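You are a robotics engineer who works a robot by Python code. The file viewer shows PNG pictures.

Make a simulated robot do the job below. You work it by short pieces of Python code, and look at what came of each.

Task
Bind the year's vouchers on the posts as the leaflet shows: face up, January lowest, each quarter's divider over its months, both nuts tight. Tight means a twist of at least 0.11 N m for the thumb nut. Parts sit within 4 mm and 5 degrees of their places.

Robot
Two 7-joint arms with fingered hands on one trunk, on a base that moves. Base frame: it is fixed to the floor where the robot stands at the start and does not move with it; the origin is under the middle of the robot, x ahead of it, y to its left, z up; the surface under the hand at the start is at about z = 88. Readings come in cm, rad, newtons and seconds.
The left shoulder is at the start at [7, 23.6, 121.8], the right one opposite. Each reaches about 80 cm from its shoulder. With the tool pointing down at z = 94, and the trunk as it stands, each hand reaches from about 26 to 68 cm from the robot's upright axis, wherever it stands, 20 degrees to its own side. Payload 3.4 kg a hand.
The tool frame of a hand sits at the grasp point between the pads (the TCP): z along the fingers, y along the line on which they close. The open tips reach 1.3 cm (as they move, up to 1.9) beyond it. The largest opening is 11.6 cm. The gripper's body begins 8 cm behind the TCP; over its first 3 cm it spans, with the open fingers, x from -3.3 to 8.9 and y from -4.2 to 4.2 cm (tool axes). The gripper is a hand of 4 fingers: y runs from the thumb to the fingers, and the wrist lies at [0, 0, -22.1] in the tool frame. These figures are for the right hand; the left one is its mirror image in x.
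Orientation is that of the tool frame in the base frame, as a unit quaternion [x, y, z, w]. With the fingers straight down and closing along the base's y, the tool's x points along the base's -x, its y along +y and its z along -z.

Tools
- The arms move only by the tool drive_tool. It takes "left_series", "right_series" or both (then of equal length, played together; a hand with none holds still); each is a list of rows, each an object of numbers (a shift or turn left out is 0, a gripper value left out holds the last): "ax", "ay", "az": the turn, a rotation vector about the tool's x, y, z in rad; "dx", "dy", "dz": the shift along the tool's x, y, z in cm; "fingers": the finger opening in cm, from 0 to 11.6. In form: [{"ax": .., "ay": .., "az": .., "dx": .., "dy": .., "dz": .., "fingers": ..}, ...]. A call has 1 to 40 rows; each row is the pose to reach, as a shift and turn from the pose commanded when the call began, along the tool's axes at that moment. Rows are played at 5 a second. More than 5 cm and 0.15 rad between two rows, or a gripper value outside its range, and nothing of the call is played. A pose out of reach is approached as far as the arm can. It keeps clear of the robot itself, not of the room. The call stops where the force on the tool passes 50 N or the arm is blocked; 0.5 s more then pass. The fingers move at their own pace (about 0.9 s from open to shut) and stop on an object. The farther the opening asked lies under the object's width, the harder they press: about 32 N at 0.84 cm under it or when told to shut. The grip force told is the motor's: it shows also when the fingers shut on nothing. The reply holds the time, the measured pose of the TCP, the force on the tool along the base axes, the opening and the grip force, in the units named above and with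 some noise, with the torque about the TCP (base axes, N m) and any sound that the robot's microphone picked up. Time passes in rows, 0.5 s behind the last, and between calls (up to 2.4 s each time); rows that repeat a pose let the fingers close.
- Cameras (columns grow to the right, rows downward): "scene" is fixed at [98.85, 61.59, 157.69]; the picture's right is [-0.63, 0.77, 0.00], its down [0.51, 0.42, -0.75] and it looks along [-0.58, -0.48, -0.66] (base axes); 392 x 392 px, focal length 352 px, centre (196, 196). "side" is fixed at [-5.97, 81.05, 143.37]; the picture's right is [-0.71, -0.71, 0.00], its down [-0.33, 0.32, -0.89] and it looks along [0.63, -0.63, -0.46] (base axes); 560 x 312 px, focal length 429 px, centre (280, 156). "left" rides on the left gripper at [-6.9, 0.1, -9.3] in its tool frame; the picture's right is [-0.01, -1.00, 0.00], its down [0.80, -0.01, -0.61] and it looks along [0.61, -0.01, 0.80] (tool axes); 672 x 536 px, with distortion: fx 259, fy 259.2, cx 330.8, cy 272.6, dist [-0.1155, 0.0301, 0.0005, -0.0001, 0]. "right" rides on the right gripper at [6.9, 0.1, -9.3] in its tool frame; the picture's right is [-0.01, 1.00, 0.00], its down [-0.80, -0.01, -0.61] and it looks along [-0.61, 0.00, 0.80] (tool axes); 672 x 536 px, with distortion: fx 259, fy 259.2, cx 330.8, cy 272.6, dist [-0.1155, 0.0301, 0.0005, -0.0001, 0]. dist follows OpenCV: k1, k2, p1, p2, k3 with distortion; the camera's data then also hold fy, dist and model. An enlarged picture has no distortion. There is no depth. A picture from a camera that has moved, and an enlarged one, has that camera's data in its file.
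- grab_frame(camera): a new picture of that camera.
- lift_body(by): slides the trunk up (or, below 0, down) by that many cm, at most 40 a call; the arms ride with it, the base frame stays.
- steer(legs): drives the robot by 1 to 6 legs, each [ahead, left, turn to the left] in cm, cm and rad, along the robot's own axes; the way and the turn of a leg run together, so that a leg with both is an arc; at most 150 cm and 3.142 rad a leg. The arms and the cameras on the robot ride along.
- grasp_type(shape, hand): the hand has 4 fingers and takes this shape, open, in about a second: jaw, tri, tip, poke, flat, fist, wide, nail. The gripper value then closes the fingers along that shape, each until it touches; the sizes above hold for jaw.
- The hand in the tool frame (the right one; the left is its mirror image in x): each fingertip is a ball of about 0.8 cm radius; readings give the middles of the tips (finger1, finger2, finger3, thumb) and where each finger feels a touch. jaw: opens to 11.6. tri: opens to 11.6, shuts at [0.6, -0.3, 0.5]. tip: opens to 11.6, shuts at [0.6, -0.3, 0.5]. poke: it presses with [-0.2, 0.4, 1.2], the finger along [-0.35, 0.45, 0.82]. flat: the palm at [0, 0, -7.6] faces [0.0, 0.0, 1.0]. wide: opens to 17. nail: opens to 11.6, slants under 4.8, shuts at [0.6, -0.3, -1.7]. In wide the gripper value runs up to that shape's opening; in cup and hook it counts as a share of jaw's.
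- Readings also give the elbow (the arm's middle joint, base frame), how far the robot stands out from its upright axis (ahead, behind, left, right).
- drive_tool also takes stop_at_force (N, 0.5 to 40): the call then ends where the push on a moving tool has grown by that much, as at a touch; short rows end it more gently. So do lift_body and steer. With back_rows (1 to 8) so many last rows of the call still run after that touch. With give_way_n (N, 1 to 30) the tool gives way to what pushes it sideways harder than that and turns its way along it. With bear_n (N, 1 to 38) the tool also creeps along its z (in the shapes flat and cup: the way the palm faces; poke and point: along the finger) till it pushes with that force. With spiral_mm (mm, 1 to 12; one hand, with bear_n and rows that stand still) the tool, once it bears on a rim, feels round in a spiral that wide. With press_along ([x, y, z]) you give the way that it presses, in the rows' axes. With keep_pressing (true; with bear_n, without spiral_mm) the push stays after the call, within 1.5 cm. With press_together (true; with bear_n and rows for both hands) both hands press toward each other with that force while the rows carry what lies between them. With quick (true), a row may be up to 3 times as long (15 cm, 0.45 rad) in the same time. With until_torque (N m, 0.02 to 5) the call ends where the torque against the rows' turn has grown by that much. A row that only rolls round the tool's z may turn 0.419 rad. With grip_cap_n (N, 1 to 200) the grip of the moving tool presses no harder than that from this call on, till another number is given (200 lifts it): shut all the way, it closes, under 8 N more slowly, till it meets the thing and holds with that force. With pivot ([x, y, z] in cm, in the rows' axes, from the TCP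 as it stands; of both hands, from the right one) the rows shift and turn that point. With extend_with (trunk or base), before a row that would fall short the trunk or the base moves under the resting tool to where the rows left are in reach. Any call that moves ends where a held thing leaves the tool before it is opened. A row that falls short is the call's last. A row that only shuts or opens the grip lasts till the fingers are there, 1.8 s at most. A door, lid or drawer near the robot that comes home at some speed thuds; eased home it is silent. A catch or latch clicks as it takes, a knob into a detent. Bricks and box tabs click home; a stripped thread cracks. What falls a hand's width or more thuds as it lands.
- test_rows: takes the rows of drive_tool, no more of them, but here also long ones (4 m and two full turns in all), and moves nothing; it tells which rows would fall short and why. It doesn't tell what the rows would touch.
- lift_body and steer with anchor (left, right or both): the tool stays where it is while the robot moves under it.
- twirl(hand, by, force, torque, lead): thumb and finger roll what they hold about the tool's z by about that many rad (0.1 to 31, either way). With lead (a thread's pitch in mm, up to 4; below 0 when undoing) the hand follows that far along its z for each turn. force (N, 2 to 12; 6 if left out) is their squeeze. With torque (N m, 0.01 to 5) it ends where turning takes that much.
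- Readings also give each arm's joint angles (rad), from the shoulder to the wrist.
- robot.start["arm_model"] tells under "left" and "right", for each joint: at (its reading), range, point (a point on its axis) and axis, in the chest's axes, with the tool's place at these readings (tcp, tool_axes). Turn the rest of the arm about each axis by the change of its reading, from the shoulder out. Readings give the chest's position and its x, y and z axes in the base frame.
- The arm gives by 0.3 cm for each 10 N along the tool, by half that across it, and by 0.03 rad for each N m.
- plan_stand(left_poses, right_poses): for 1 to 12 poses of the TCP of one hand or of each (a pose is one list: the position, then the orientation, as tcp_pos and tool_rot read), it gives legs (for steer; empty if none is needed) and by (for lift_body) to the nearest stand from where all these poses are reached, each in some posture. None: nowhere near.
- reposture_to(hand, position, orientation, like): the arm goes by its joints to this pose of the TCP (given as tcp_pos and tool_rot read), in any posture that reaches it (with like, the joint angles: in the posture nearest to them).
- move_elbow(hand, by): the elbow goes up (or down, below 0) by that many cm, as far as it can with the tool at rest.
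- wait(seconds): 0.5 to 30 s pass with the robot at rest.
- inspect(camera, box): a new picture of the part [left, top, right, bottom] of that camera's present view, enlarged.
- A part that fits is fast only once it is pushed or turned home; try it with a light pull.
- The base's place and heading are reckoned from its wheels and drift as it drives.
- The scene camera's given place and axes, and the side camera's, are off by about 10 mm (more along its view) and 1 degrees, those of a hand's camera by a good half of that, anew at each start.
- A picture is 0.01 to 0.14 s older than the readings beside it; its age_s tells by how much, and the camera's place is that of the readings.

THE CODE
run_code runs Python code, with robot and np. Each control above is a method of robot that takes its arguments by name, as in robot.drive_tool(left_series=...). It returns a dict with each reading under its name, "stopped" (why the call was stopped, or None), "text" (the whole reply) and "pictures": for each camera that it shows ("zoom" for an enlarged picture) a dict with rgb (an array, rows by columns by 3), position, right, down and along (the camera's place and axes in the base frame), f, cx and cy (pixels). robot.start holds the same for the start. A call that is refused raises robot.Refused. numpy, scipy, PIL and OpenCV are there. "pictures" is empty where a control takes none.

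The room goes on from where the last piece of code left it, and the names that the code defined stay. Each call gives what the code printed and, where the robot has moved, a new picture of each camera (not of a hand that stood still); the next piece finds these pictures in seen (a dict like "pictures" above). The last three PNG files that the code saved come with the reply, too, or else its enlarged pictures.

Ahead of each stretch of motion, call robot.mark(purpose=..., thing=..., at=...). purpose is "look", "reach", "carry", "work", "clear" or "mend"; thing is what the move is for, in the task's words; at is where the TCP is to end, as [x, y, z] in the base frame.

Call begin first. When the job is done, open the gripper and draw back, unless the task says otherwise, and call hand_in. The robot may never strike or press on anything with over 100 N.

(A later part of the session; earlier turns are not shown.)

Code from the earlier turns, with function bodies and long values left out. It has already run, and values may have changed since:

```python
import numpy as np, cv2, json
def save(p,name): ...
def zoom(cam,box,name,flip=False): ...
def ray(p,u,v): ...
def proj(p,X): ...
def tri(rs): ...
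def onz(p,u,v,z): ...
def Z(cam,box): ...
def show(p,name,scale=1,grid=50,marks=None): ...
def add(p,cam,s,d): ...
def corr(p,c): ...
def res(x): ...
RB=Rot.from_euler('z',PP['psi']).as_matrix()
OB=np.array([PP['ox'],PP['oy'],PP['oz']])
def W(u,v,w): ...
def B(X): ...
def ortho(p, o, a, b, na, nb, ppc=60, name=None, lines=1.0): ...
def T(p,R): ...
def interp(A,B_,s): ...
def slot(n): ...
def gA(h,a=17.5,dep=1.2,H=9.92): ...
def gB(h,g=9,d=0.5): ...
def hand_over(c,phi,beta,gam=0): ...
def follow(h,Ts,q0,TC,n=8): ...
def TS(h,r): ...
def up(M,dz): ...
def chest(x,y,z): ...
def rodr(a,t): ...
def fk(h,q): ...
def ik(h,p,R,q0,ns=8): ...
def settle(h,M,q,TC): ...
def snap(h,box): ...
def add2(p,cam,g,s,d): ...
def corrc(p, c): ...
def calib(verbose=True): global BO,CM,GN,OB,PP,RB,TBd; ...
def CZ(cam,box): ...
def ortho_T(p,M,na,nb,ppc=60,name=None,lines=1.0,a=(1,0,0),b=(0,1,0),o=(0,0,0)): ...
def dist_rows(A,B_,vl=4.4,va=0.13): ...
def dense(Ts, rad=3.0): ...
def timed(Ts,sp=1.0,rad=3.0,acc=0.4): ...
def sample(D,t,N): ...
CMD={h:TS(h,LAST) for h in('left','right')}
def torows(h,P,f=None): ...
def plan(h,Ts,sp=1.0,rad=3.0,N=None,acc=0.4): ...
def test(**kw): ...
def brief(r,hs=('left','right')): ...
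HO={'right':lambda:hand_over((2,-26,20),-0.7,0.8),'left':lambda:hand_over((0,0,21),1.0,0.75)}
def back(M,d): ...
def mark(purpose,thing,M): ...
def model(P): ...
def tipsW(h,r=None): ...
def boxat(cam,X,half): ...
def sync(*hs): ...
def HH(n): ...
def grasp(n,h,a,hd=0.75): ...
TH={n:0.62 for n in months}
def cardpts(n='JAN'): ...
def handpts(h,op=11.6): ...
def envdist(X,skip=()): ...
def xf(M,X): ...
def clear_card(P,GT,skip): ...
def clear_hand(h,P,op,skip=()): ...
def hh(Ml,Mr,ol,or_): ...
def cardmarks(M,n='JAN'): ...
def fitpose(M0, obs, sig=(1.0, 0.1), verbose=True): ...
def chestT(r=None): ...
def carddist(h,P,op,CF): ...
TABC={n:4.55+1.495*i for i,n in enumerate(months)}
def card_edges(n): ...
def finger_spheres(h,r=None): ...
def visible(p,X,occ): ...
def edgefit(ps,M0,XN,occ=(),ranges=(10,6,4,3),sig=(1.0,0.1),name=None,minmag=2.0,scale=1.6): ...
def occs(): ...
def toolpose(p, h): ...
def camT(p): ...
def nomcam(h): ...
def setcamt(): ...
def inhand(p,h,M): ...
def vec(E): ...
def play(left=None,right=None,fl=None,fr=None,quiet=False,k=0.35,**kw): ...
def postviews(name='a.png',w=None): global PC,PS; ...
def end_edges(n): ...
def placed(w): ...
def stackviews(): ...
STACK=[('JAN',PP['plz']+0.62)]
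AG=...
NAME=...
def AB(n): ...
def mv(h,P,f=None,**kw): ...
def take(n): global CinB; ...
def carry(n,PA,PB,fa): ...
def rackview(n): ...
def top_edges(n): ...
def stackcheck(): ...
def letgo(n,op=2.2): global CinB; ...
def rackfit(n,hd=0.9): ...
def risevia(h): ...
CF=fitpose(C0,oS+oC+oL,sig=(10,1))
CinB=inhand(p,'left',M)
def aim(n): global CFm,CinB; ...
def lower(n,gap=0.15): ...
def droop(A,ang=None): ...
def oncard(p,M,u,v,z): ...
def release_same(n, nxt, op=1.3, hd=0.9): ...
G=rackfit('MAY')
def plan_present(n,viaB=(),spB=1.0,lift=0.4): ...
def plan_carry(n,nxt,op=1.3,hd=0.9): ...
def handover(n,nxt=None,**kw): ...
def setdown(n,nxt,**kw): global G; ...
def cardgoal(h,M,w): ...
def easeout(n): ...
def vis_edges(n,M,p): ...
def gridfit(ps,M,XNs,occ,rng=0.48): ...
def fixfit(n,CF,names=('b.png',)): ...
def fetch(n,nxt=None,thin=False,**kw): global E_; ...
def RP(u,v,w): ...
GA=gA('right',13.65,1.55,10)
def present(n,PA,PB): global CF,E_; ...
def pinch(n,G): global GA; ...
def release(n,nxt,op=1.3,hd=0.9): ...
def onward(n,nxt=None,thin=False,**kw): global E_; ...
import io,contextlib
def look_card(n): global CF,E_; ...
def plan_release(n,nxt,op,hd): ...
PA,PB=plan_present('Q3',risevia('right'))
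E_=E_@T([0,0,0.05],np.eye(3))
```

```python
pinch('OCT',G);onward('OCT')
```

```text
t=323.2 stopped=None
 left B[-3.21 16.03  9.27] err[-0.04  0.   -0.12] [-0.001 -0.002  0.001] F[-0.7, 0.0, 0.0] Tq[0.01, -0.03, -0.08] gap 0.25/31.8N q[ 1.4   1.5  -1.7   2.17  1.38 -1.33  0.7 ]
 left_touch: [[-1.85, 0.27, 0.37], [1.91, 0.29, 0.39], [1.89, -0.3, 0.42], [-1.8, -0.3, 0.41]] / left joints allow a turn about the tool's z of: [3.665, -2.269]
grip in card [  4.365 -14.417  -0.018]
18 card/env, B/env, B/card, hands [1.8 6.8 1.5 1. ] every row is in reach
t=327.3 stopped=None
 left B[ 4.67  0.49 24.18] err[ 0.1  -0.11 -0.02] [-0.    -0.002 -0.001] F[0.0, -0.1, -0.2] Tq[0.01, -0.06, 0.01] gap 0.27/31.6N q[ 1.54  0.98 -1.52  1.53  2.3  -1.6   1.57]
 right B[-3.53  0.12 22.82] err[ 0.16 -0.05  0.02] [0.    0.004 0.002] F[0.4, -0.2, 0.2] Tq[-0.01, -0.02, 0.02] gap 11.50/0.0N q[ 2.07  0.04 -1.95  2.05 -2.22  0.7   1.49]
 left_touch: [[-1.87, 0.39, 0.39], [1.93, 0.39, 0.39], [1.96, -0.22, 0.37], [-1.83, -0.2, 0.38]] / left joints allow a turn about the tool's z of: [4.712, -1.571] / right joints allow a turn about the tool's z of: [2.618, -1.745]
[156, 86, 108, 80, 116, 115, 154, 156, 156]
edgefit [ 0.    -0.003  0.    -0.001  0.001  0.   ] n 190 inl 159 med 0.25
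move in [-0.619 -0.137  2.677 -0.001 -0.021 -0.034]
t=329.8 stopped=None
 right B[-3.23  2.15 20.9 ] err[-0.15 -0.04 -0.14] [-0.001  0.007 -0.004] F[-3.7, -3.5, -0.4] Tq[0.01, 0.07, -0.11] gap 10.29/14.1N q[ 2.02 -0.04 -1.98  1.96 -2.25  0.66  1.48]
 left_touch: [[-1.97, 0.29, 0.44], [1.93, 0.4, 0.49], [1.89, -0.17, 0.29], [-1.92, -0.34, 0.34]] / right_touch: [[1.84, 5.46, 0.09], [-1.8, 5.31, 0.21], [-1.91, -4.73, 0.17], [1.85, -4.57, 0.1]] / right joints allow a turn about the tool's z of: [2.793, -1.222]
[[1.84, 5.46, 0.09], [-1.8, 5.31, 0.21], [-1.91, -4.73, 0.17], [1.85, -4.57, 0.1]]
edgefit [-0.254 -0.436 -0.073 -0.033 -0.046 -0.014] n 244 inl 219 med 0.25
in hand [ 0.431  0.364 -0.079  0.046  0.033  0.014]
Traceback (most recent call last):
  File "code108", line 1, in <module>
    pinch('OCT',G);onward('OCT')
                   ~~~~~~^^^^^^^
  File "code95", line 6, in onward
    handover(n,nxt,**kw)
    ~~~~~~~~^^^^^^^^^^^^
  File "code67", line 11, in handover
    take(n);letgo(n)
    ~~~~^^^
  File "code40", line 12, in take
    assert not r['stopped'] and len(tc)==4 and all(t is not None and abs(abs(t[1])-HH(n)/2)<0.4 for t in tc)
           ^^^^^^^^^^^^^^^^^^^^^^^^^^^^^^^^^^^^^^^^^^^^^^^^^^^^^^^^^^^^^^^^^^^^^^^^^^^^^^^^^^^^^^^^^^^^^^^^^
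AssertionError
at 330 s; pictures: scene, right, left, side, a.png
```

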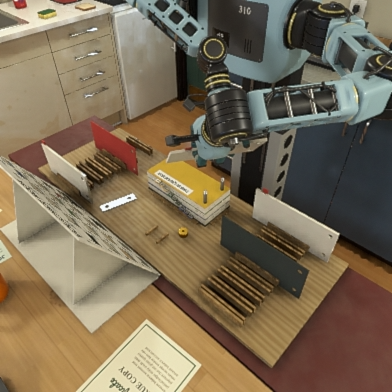

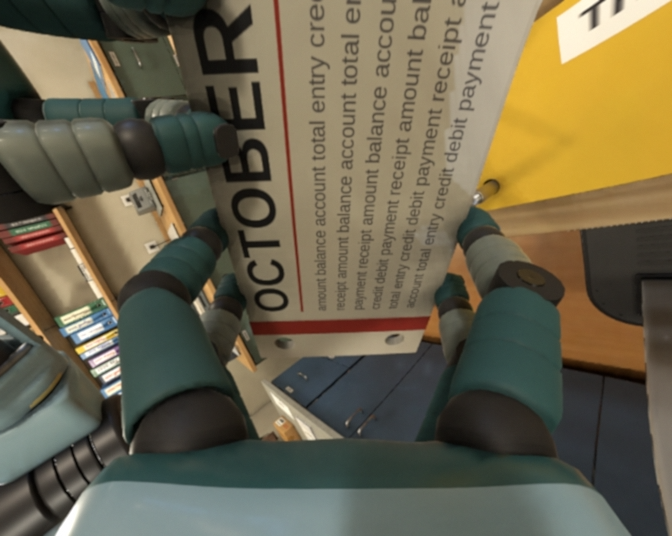

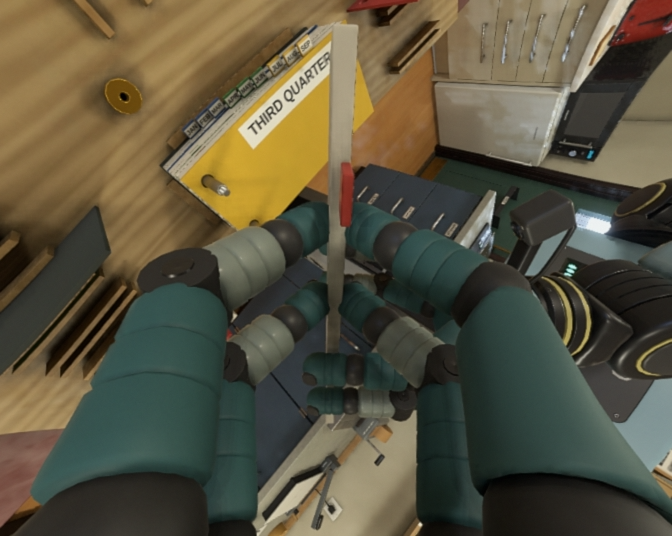

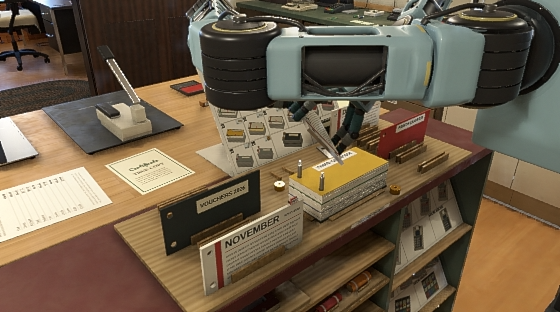

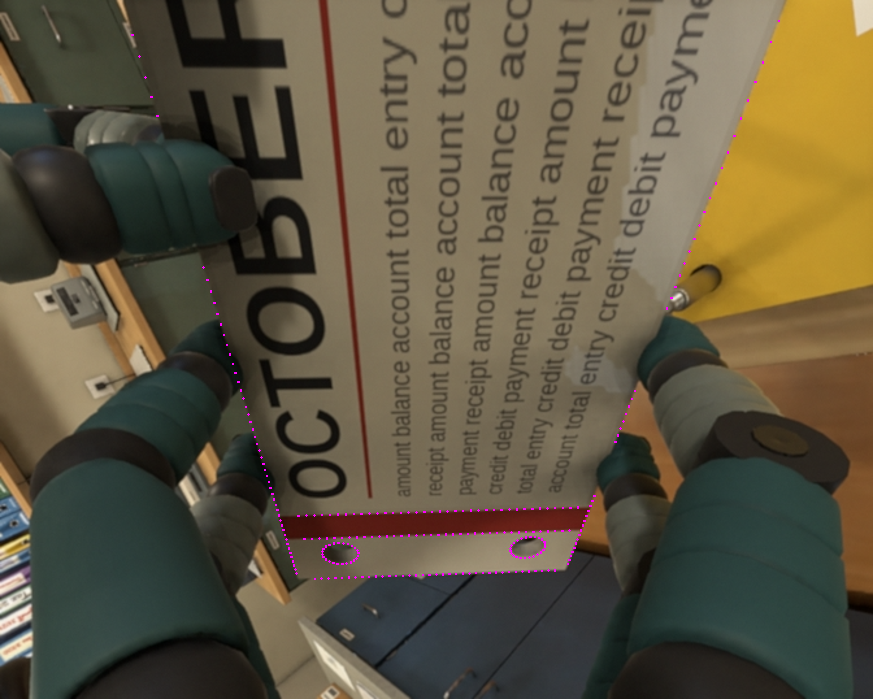

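```python
mark('mend',NAME['OCT'],CMD['right']@CinB@gB('right',7.7,0.1))
C_abs=CMD['right']@CinB
r=mv('right',[CMD['right']]*2,11.6)
p=CZ('right',[110,60,570,400])
M=edgefit([p],toolpose(p,'right')@np.linalg.inv(CMD['right'])@C_abs,card_edges('OCT'),occs(),ranges=(8,5,3,3),name='a.png',scale=1.3)
E_=inhand(p,'right',M)@gB('right',7.7,0.1);print(vec(E_))
```

```text
t=332.0 stopped=None
 right B[-3.25  1.97 21.  ] err[-0.12 -0.2   0.01] [-0.001  0.006  0.001] F[-0.1, 0.3, 0.8] Tq[-0.02, 0.01, 0.0] gap 11.59/0.1N q[ 2.02 -0.04 -1.98  1.97 -2.25  0.66  1.48]
 left_touch: [[-1.88, 0.41, 0.36], [1.91, 0.38, 0.33], [1.89, -0.3, 0.34], [-1.9, -0.19, 0.33]] / right joints allow a turn about the tool's z of: [2.793, -1.222]
edgefit [ 0.053 -0.052  0.182  0.007 -0.003 -0.013] n 172 inl 133 med 0.28
[ 0.476  0.37  -0.249  0.05   0.027  0.026]
at 332 s; pictures: scene, right, side, a.png
```

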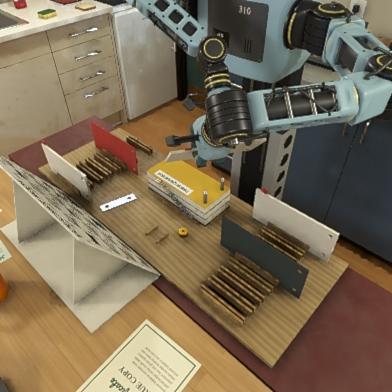

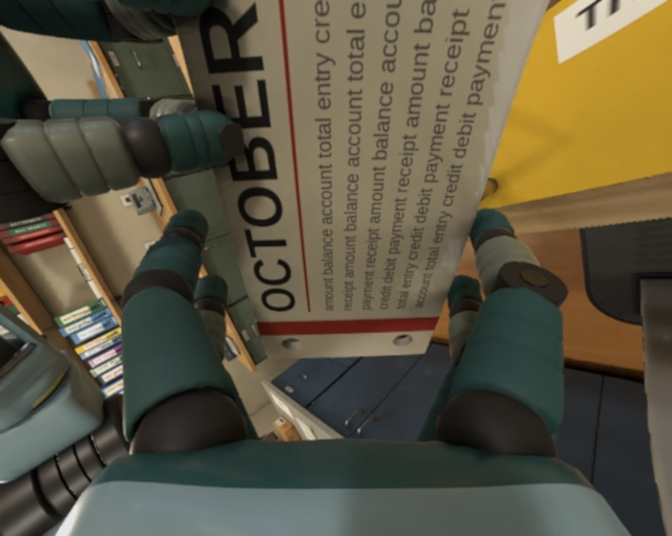

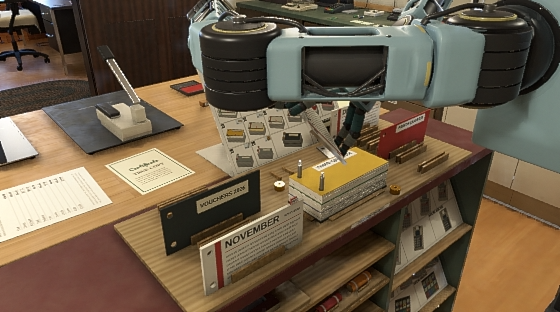

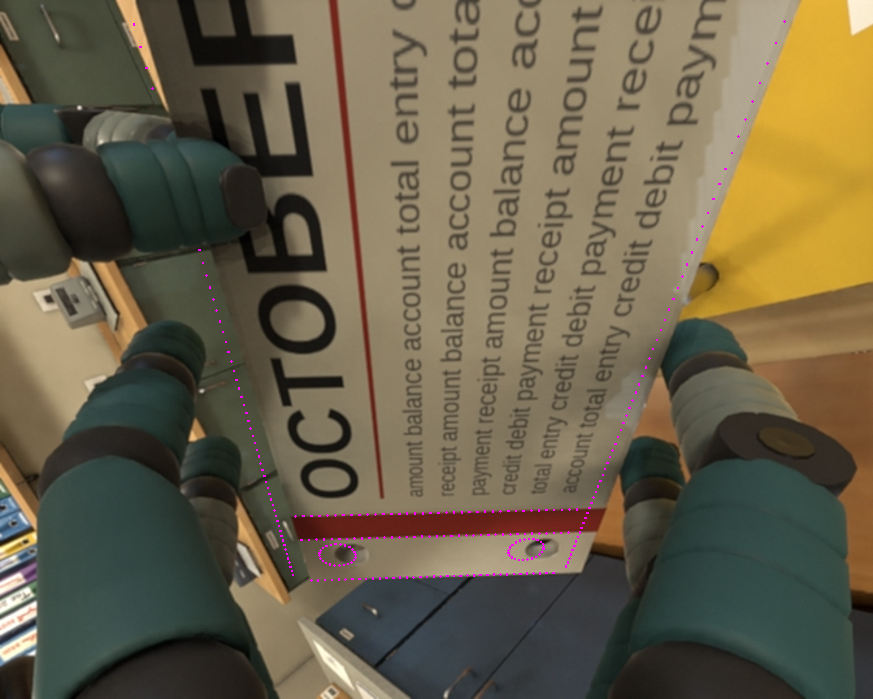

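```python
def bestfit(p,C0,n,name='a.png',XN=None):
    XN=XN or card_edges(n);oc=occs();best=[]
    nvis=int(visible(p,xf(C0,XN[0]),oc).sum())
    for dx in(0,-0.45,0.45):
      for dy in(0,0.4,-0.4):
        for dz in(0,0.35,-0.35):
            s=io.StringIO()
            with contextlib.redirect_stdout(s): M=edgefit([p],C0@T([dx,dy,dz],np.eye(3)),XN,oc,ranges=(10,7,5,3,3),sig=(0.6,0.04))
            best.append((int(s.getvalue().split('inl')[1].split()[0]),M))
    print(nvis,sorted([b[0] for b in best])[::-1]);k,M=max(best,key=lambda b:b[0])
    M=edgefit([p],M,XN,oc,ranges=(3,3),name=name,scale=1.3)
    return M,k
def look_card(n):
    A,Bh=AB(n);global CF,E_
    p=CZ(Bh,[110,60,570,400])
    C0=toolpose(p,Bh)@np.linalg.inv(CMD[Bh])@CMD[A]@np.linalg.inv(GA)@droop(A)
    CF,k=bestfit(p,C0,n)
    E_=inhand(p,Bh,CF)@gB(Bh,AG[n][1],0.1);print('move in',vec(E_))
    assert k>(205 if n in TABC else 150)
look_card('OCT')
```

```text
267 [228, 228, 228, 228, 228, 152, 152, 151, 150, 136, 131, 131, 125, 122, 122, 118, 116, 115, 114, 100, 79, 64, 60, 52, 43, 42, 41]
edgefit [ 0.001  0.001 -0.    -0.    -0.    -0.   ] n 251 inl 228 med 0.25
move in [ 0.544  0.675 -0.27   0.026  0.023 -0.006]
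at 332 s; pictures: a.png
```

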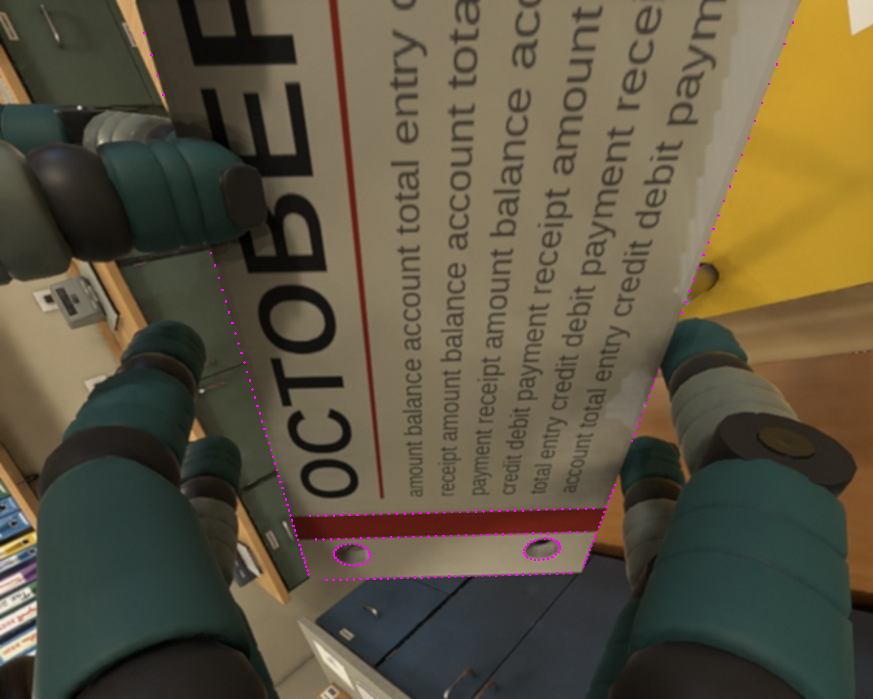

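```python
n='OCT';take(n);letgo(n)
v=vec(CinB@gB('right',AG[n][1],0));assert abs(v[2])<0.45 and np.abs(v[3:]).max()<0.04
PA,PB,fa=plan_carry(n,None);carry(n,PA,PB,fa)
```

```text
t=334.1 stopped=None
 right B[-2.95  1.37 20.67] err[ 0.09  0.12 -0.03] [-0.001 -0.     0.003] F[-1.1, -0.2, -0.4] Tq[0.05, 0.0, -0.01] gap 9.54/14.0N q[ 2.   -0.02 -1.98  2.   -2.34  0.7   1.52]
 left_touch: [[-1.88, 0.26, 0.41], [1.88, 0.31, 0.37], [1.94, -0.36, 0.26], [-1.88, -0.25, 0.45]] / right_touch: [[1.9, 5.06, 0.07], [-1.92, 5.08, 0.14], [-1.87, -4.85, 0.18], [1.79, -4.96, 0.3]] / right joints allow a turn about the tool's z of: [2.618, -1.222]
[[1.9, 5.06, 0.07], [-1.92, 5.08, 0.14], [-1.87, -4.85, 0.18], [1.79, -4.96, 0.3]]
edgefit [-0.033  0.05   0.112 -0.003  0.005 -0.013] n 239 inl 220 med 0.25
in hand [-0.05   0.13  -0.035 -0.005  0.003  0.013]
None 2.29 [[1.88, 5.08, 0.1], [-1.88, 5.07, 0.21], [-1.88, -4.9, 0.3], [1.85, -4.88, 0.3]] [0.1, -0.4, -0.7]
edgefit [-0.002 -0.004  0.021  0.002  0.002  0.001] n 236 inl 215 med 0.25
in hand after letting go [-0.047  0.126 -0.039 -0.007  0.001  0.012]
17 card/env 1.8 B/env 3.7 A/env 11.4 A/card [ 0.6  1.9  3.9  5.   5.7  6.5  7.1  7.4  7.5  7.6  7.7  8.1  9.1 10.2 11.4 13.4 14.3] hands 1.4
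every row is in reach
t=339.4 stopped=None
 left B[ 6.56  4.18 28.56] err[-0.23  0.16 -0.02] [0.002 0.    0.   ] F[0.2, 0.7, 0.5] Tq[0.02, 0.0, -0.02] gap 2.29/0.2N q[ 1.6   0.95 -1.48  1.36  2.32 -1.77  1.53]
 right B[ 0.24 -6.05 12.05] err[ 0.11  0.19 -0.04] [ 0.002 -0.001 -0.   ] F[-0.3, 0.0, 0.7] Tq[0.04, -0.04, -0.03] gap 9.54/14.3N q[ 1.77 -0.18 -1.97  1.37 -1.28  1.18  1.44]
 right_touch: [[1.89, 5.05, 0.1], [-1.89, 5.13, 0.18], [-1.93, -4.89, 0.31], [1.81, -4.91, 0.33]] / left joints allow a turn about the tool's z of: [4.538, -1.571] / right joints allow a turn about the tool's z of: [1.571, -4.363]
edgefit [ 0.025 -0.028  0.037  0.006 -0.004 -0.002] n 248 inl 229 med 0.24
in hand [-0.019  0.116 -0.031 -0.003 -0.005  0.014]
by hand camera [ 0.155  1.596 12.096  0.008 -0.006 -0.004] by command [ 0.064  1.539 12.155  0.007 -0.005 -0.002]
gridfit [ 0.09 -0.09 -0.03] score 1.526 single best [np.float64(0.767), np.float64(0.763)] median 0.576
holes in board frame [[-3.105, -0.013, 12.068], [3.495, -0.032, 12.101]] rot [ 0.007 -0.005 -0.003]
at 339 s; pictures: scene, right, left, side, a.png, b.png
```

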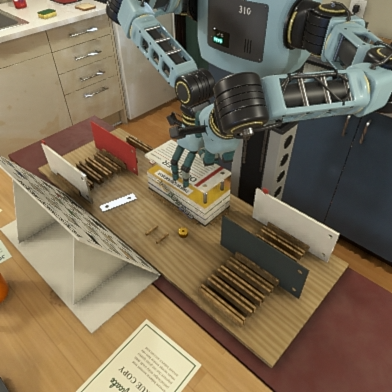

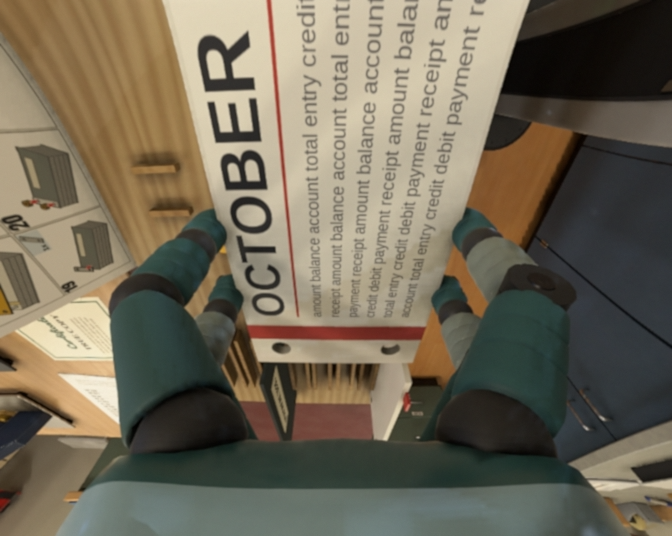

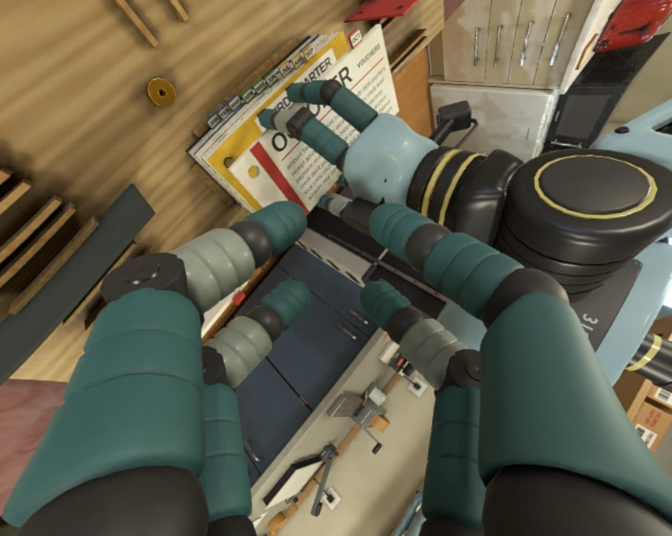

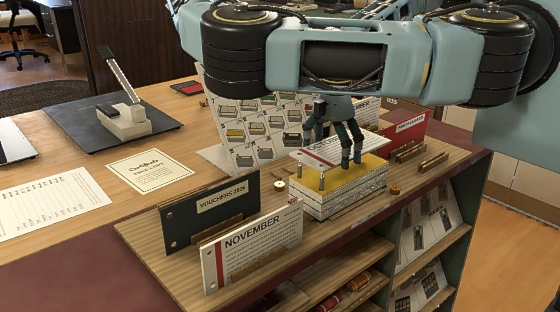

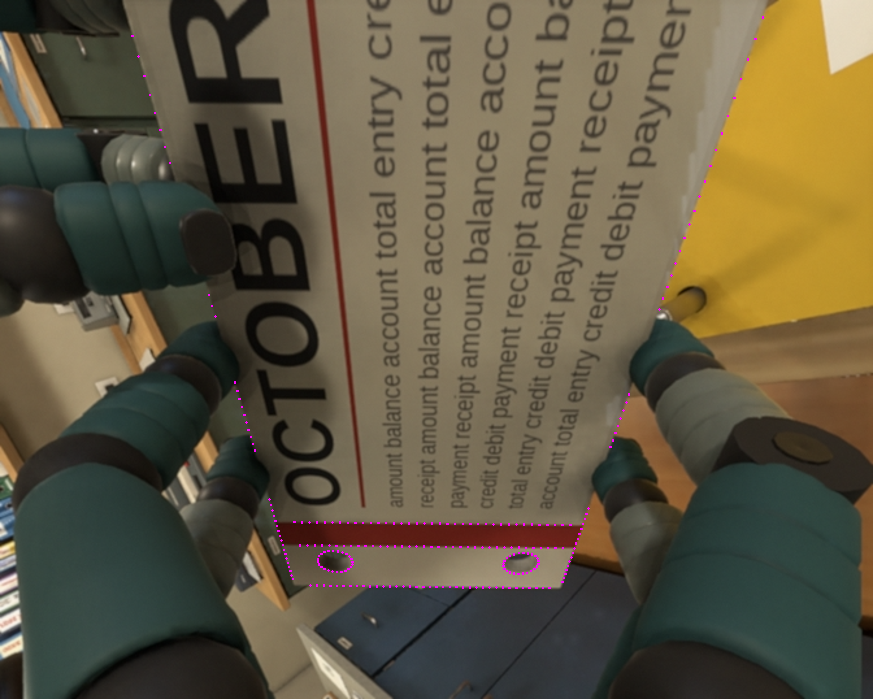

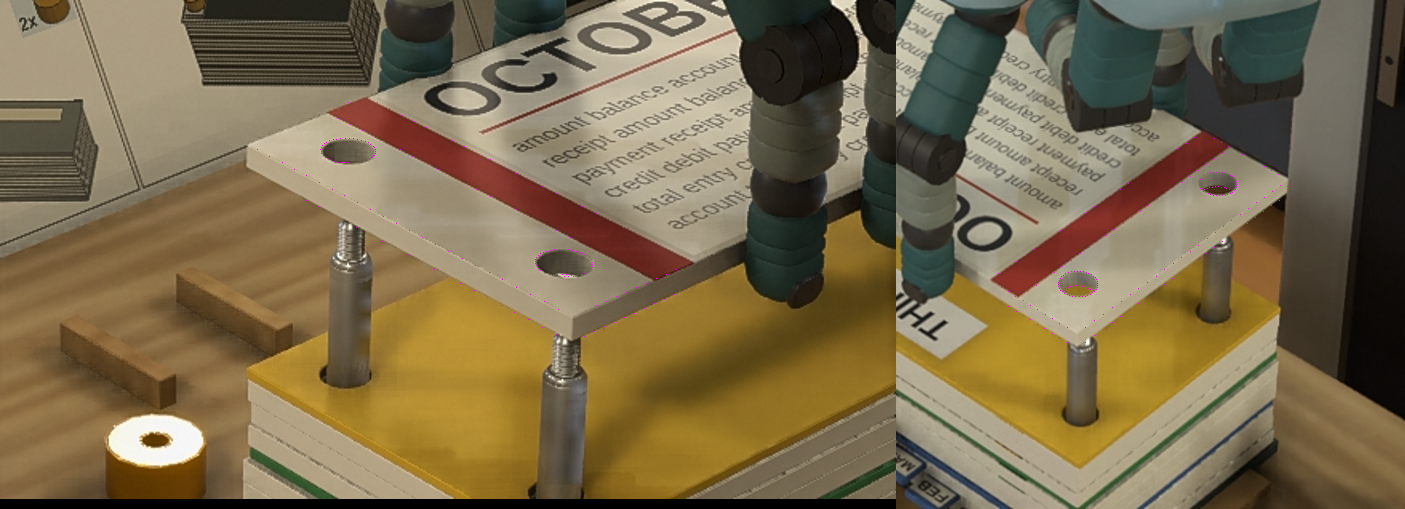

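```python
def release_same(n,nxt,op=1.3,hd=0.9):
    A,Bh=AB(n)
    G=grasp(nxt,A,AG[nxt][0],hd)
    GB_=HO[A]()@gB(Bh,AG[nxt][1],0.1)
    a=CMD[Bh].copy();a[2,3]=max(OB[2]+13.0,a[2,3]+4)
    PB=[CMD[Bh]]*3+plan(Bh,[a,back(GB_,8)],[0.9,1],rad=3)
    PA=plan(A,[up(G,7+hd),up(G,1.7+hd)],[1,0.5],rad=3)
    N=max(len(PA),len(PB));PA+=[PA[-1]]*(N-len(PA));PB+=[PB[-1]]*(N-len(PB))
    hs=min((hh(Ma,Mb,2,11.6) if A=='left' else hh(Mb,Ma,11.6,2)) for Ma,Mb in zip(PA,PB))
    tt=test(**{A:PA,Bh:PB}).split('\n')[0]
    print(N,'B/env',clear_hand(Bh,PB,11.6).min().round(1),'A/env',clear_hand(A,PA,1.5).min().round(1),'hands',round(hs,1),tt)
    assert hs>2 and tt.startswith('every')
    mark('reach',NAME[nxt],G)
    r=play(**{A:PA,Bh:PB,'f'+A[0]:op,'f'+Bh[0]:11.6});assert not r['stopped']
    STACK.append((n,STACK[-1][1]+TH[n]))
G_=grasp('NOV','left',14.4,1.9);tt=test(left=[up(G_,9),up(G_,4),G_,up(G_,8),up(G_,14.5)]);print(tt);assert tt.startswith('every')
setdown('OCT','NOV',op=1.8,hd=1.9)
print(vec(np.linalg.inv(CMD['left'])@G))
```

```text
every row is in reach
left fingertips at the last pose, as now bent (base frame): [[41.6, 36.6, 111.9], [41.9, 40.4, 111.9], [38.1, 40.7, 111.9], [37.8, 36.9, 112.0]]
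lower to 7.48 gap 0.38 rows 9
t=341.7 stopped=None
 right B[ 0.18 -6.15  7.4 ] err[ 0.21  0.07 -0.12] [ 0.003 -0.     0.004] F[-0.1, 1.0, 0.2] Tq[0.07, 0.02, -0.01] gap 9.54/14.1N q[ 1.68 -0.21 -2.04  1.32 -1.33  1.13  1.43]
 right_touch: [[1.94, 5.14, 0.14], [-1.87, 5.16, 0.28], [-1.92, -4.85, 0.18], [1.86, -4.87, 0.33]] / right joints allow a turn about the tool's z of: [1.571, -4.363]
edgefit [ 0.008  0.001  0.042  0.005  0.003 -0.   ] n 242 inl 225 med 0.24
in hand [-0.02   0.109 -0.034 -0.006 -0.01   0.014] on board [-0.069  1.628  7.651  0.011  0.006  0.004]
edgefit [ 0.007  0.001  0.043  0.005  0.003 -0.   ] n 243 inl 225 med 0.25
16 B/env 3.2 A/env 0.5 hands 4.3 every row is in reach
t=345.5 stopped=None
 left B[-6.39 15.93 12.12] err[ 0.12 -0.12  0.03] [-0.001  0.001 -0.001] F[0.4, -0.1, -0.3] Tq[-0.01, -0.01, -0.01] gap 1.70/0.0N q[ 1.38  1.62 -1.61  2.31  1.42 -1.4   0.71]
 right B[-5.98 -3.26 26.69] err[-0.08  0.    0.17] [ 0.001 -0.005 -0.   ] F[-0.5, 0.5, 0.1] Tq[0.01, 0.0, 0.03] gap 11.57/0.0N q[ 2.17  0.18 -1.89  2.24 -2.17  0.75  1.52]
 left joints allow a turn about the tool's z of: [3.665, -2.269] / right joints allow a turn about the tool's z of: [2.618, -5.585]
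edgefit [-0.022 -0.096 -0.023  0.     0.001  0.004] n 321 inl 311 med 0.02
OCT centre off [ 0.03 -0.1   7.37] expected top 7.4 rot [0.    0.001 0.004]
edgefit [ 0.062  0.004  0.092 -0.057  0.     0.003] n 146 inl 143 med 0.25
top edge in tool frame [ 0.12 -0.07  1.22]
 by command [ 0.04 -0.04  2.13]
[ 0.    -0.068  3.611  0.    -0.    -0.   ]
at 346 s; pictures: scene, right, left, side, a.png, b.png, c.png
```

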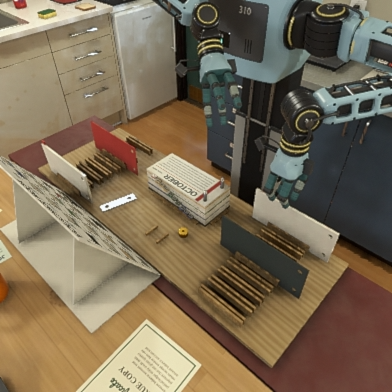

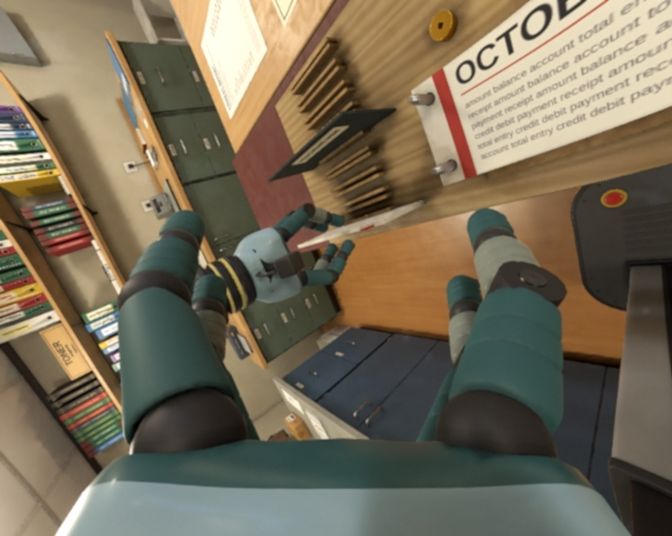

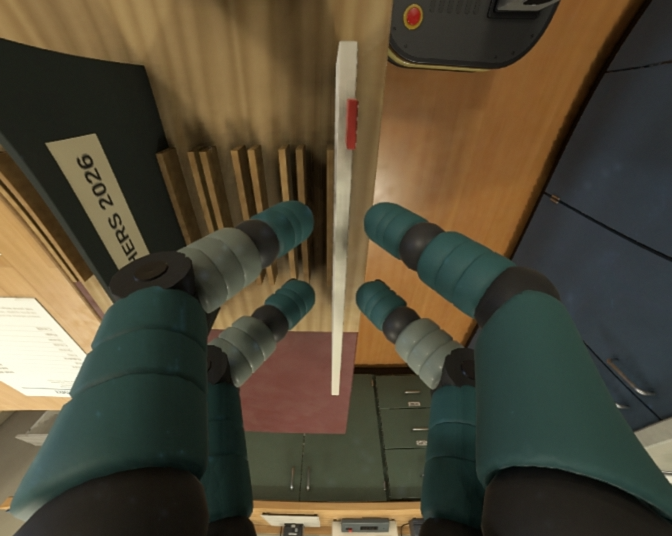

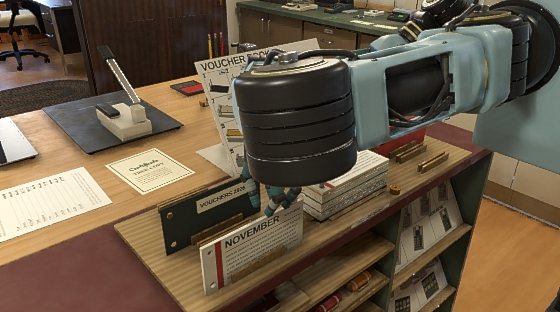

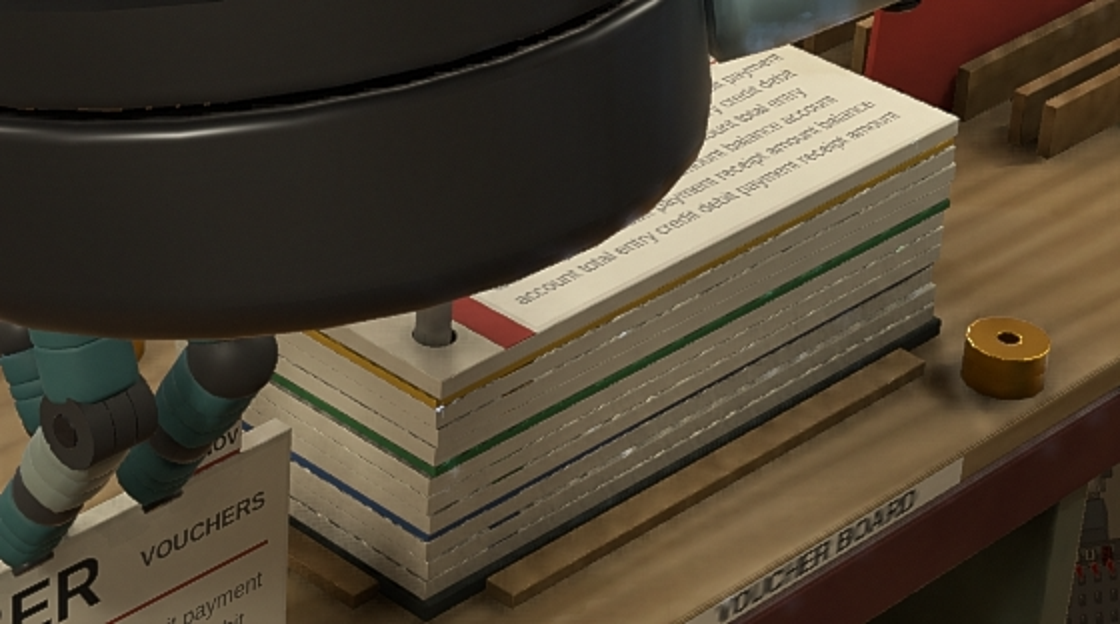

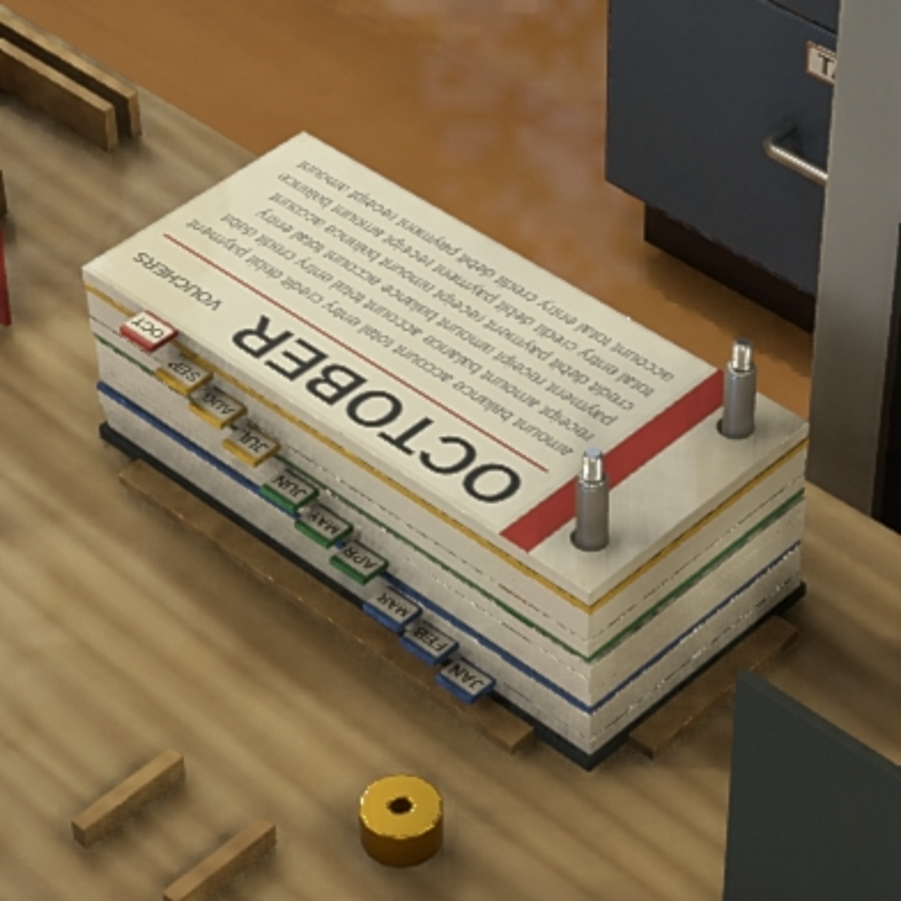

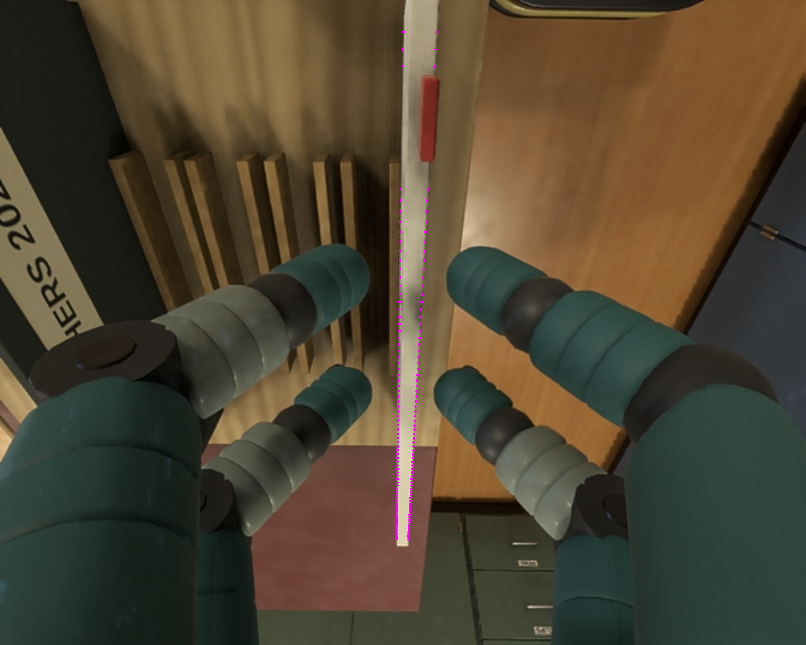

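```python
G=G@T([0,-0.05,0],np.eye(3))
pinch('NOV',G);PA,PB=plan_present('NOV',risevia('right'));present('NOV',PA,PB)
```

```text
t=348.9 stopped=None
 left B[-6.53 16.    8.41] err[ 0.03  0.04 -0.07] [ 0.001  0.001 -0.002] F[0.3, -0.1, 0.1] Tq[0.03, 0.02, 0.03] gap 0.12/31.8N q[ 1.3   1.59 -1.66  2.28  1.33 -1.3   0.72]
 left_touch: [[-1.87, 0.36, 0.4], [1.92, 0.4, 0.41], [1.92, -0.3, 0.4], [-1.85, -0.22, 0.41]] / left joints allow a turn about the tool's z of: [3.665, -2.269]
grip in card [  3.467 -14.473   0.046]
18 card/env, B/env, B/card, hands [4.1 6.8 1.5 1.1] every row is in reach
t=352.9 stopped=None
 left B[ 4.36  0.04 23.57] err[ 0.07 -0.02  0.03] [ 0.003 -0.007  0.005] F[-0.2, 0.5, -1.9] Tq[-0.04, -0.05, 0.02] gap 0.13/31.9N q[ 1.52  0.98 -1.52  1.56  2.29 -1.57  1.58]
 right B[-3.67  0.24 22.83] err[0.01 0.06 0.05] [ 0.002 -0.002  0.004] F[-0.5, -0.6, -0.1] Tq[0.0, 0.03, 0.0] gap 11.57/0.1N q[ 2.06  0.03 -1.95  2.05 -2.22  0.71  1.5 ]
 left_touch: [[-1.94, 0.31, 0.4], [1.89, 0.39, 0.52], [1.86, -0.21, 0.41], [-1.96, -0.15, 0.35]] / left joints allow a turn about the tool's z of: [4.712, -1.571] / right joints allow a turn about the tool's z of: [2.618, -1.745]
273 [253, 252, 252, 252, 252, 252, 252, 252, 252, 252, 251, 251, 251, 251, 250, 183, 164, 163, 156, 153, 153, 153, 153, 153, 152, 109, 108]
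edgefit [0.001 0.    0.001 0.    0.001 0.   ] n 271 inl 252 med 0.25
move in [ 0.013  0.388  2.243 -0.012 -0.004 -0.013]
at 353 s; pictures: scene, right, left, side, a.png
```

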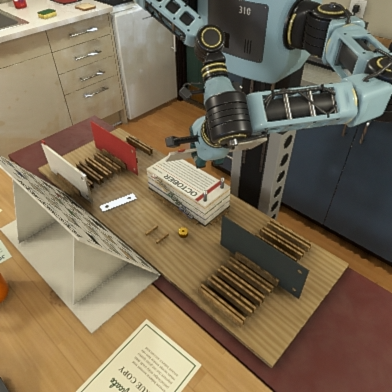

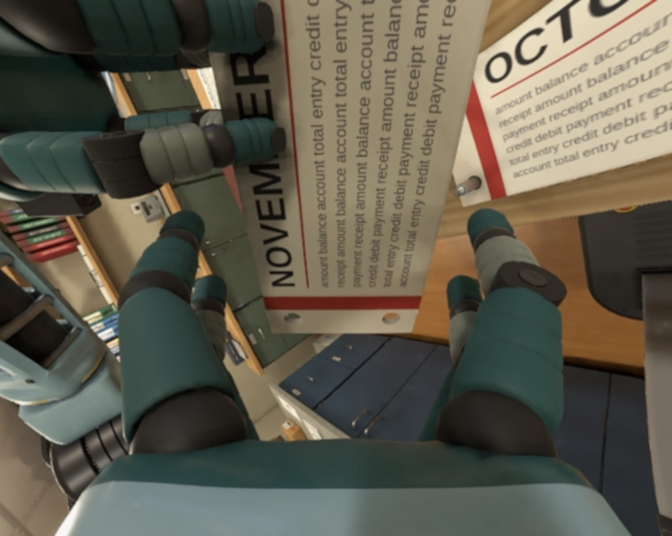

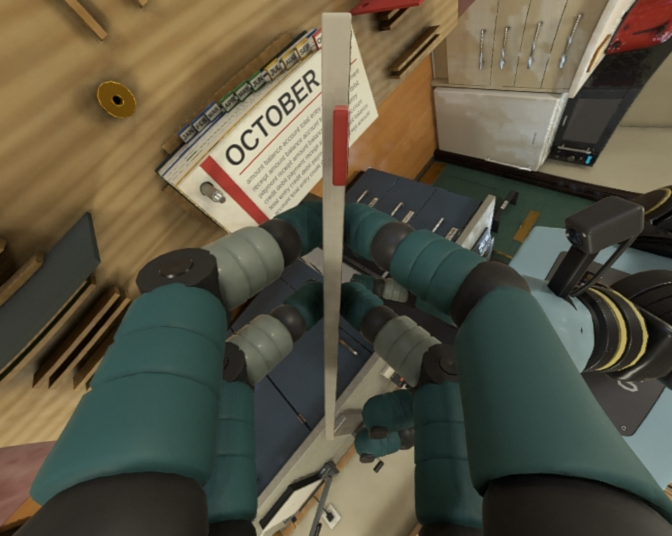

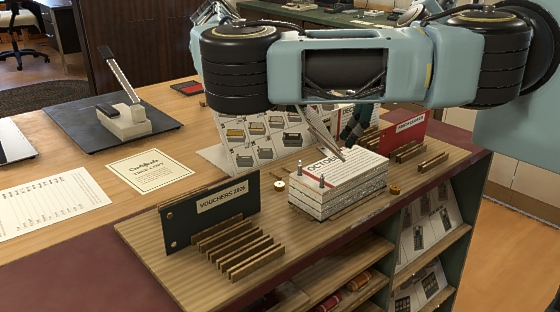

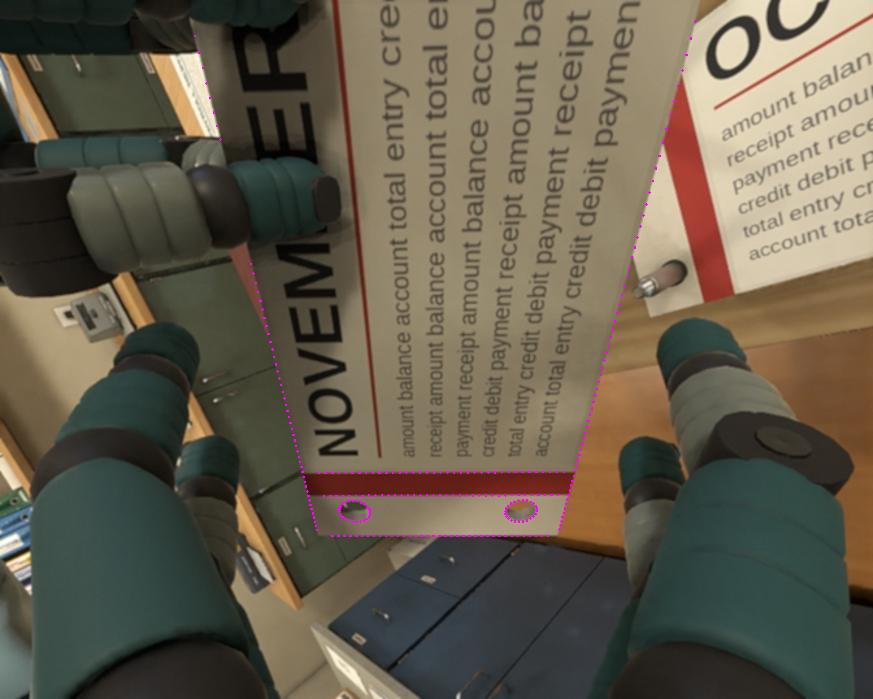

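```python
handover('NOV')
```

```text
t=355.1 stopped=None
 right B[-2.97  1.35 21.01] err[-0.03  0.03  0.05] [ 0.004 -0.    -0.002] F[-0.7, 0.1, 0.8] Tq[0.0, -0.06, 0.0] gap 10.00/14.2N q[ 2.02 -0.03 -1.98  1.98 -2.26  0.68  1.5 ]
 left_touch: [[-1.86, 0.38, 0.48], [1.88, 0.43, 0.4], [1.88, -0.2, 0.4], [-1.88, -0.28, 0.4]] / right_touch: [[1.93, 5.0, 0.23], [-1.8, 4.98, 0.29], [-1.94, -5.06, 0.29], [1.95, -4.99, 0.14]] / right joints allow a turn about the tool's z of: [2.618, -1.222]
[[1.93, 5.0, 0.23], [-1.8, 4.98, 0.29], [-1.94, -5.06, 0.29], [1.95, -4.99, 0.14]]
edgefit [-0.06  -0.014 -0.006 -0.004  0.005  0.006] n 240 inl 215 med 0.24
in hand [ 0.014  0.013  0.076 -0.005  0.004 -0.006]
None 2.21 [[1.89, 5.02, 0.21], [-1.88, 5.06, 0.1], [-1.85, -4.98, 0.32], [1.92, -5.01, 0.23]] [-0.2, 1.1, -0.7]
edgefit [-0.012  0.013  0.075  0.012  0.001 -0.002] n 247 inl 214 med 0.21
in hand after letting go [ 0.001  0.04   0.091 -0.006 -0.008 -0.004]
17 card/env 1.8 B/env 3.6 A/env 10.7 A/card [ 0.7  1.1  2.9  4.   4.6  5.4  6.   6.4  6.6  6.7  6.9  7.3  8.3  9.4 10.6 12.6 13.6] hands 1.2
every row is in reach
t=360.3 stopped=None
 left B[ 6.51  3.52 27.94] err[ 0.01  0.03 -0.03] [ 0.    -0.001  0.002] F[1.0, 0.1, -0.1] Tq[0.05, 0.0, 0.02] gap 2.19/0.0N q[ 1.58  0.96 -1.47  1.39  2.31 -1.74  1.54]
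 right B[ 0.04 -6.36 12.17] err[-0.   -0.16 -0.05] [-0.008 -0.002  0.002] F[0.7, 0.3, 0.5] Tq[0.01, -0.01, 0.0] gap 10.03/14.6N q[ 1.8  -0.19 -2.    1.38 -1.25  1.18  1.45]
 right_touch: [[1.92, 4.98, 0.33], [-1.89, 4.93, 0.22], [-1.8, -5.0, 0.29], [1.93, -4.96, 0.33]] / left joints allow a turn about the tool's z of: [4.712, -1.571] / right joints allow a turn about the tool's z of: [1.571, -4.363]
edgefit [ 0.031 -0.031  0.043  0.006 -0.002 -0.002] n 263 inl 237 med 0.22
in hand [ 0.032  0.024  0.091 -0.004 -0.013 -0.002]
by hand camera [-0.003  1.252 11.934 -0.002 -0.001 -0.   ] by command [ 0.026  1.413 12.132  0.003 -0.003 -0.001]
gridfit [ 0.12  -0.255  0.015] score 1.492 single best [np.float64(0.766), np.float64(0.732)] median 0.56
holes in board frame [[-3.17, -0.42, 12.041], [3.43, -0.426, 12.052]] rot [ 0.001 -0.002 -0.001]
at 360 s; pictures: scene, right, left, side, a.png, b.png
```

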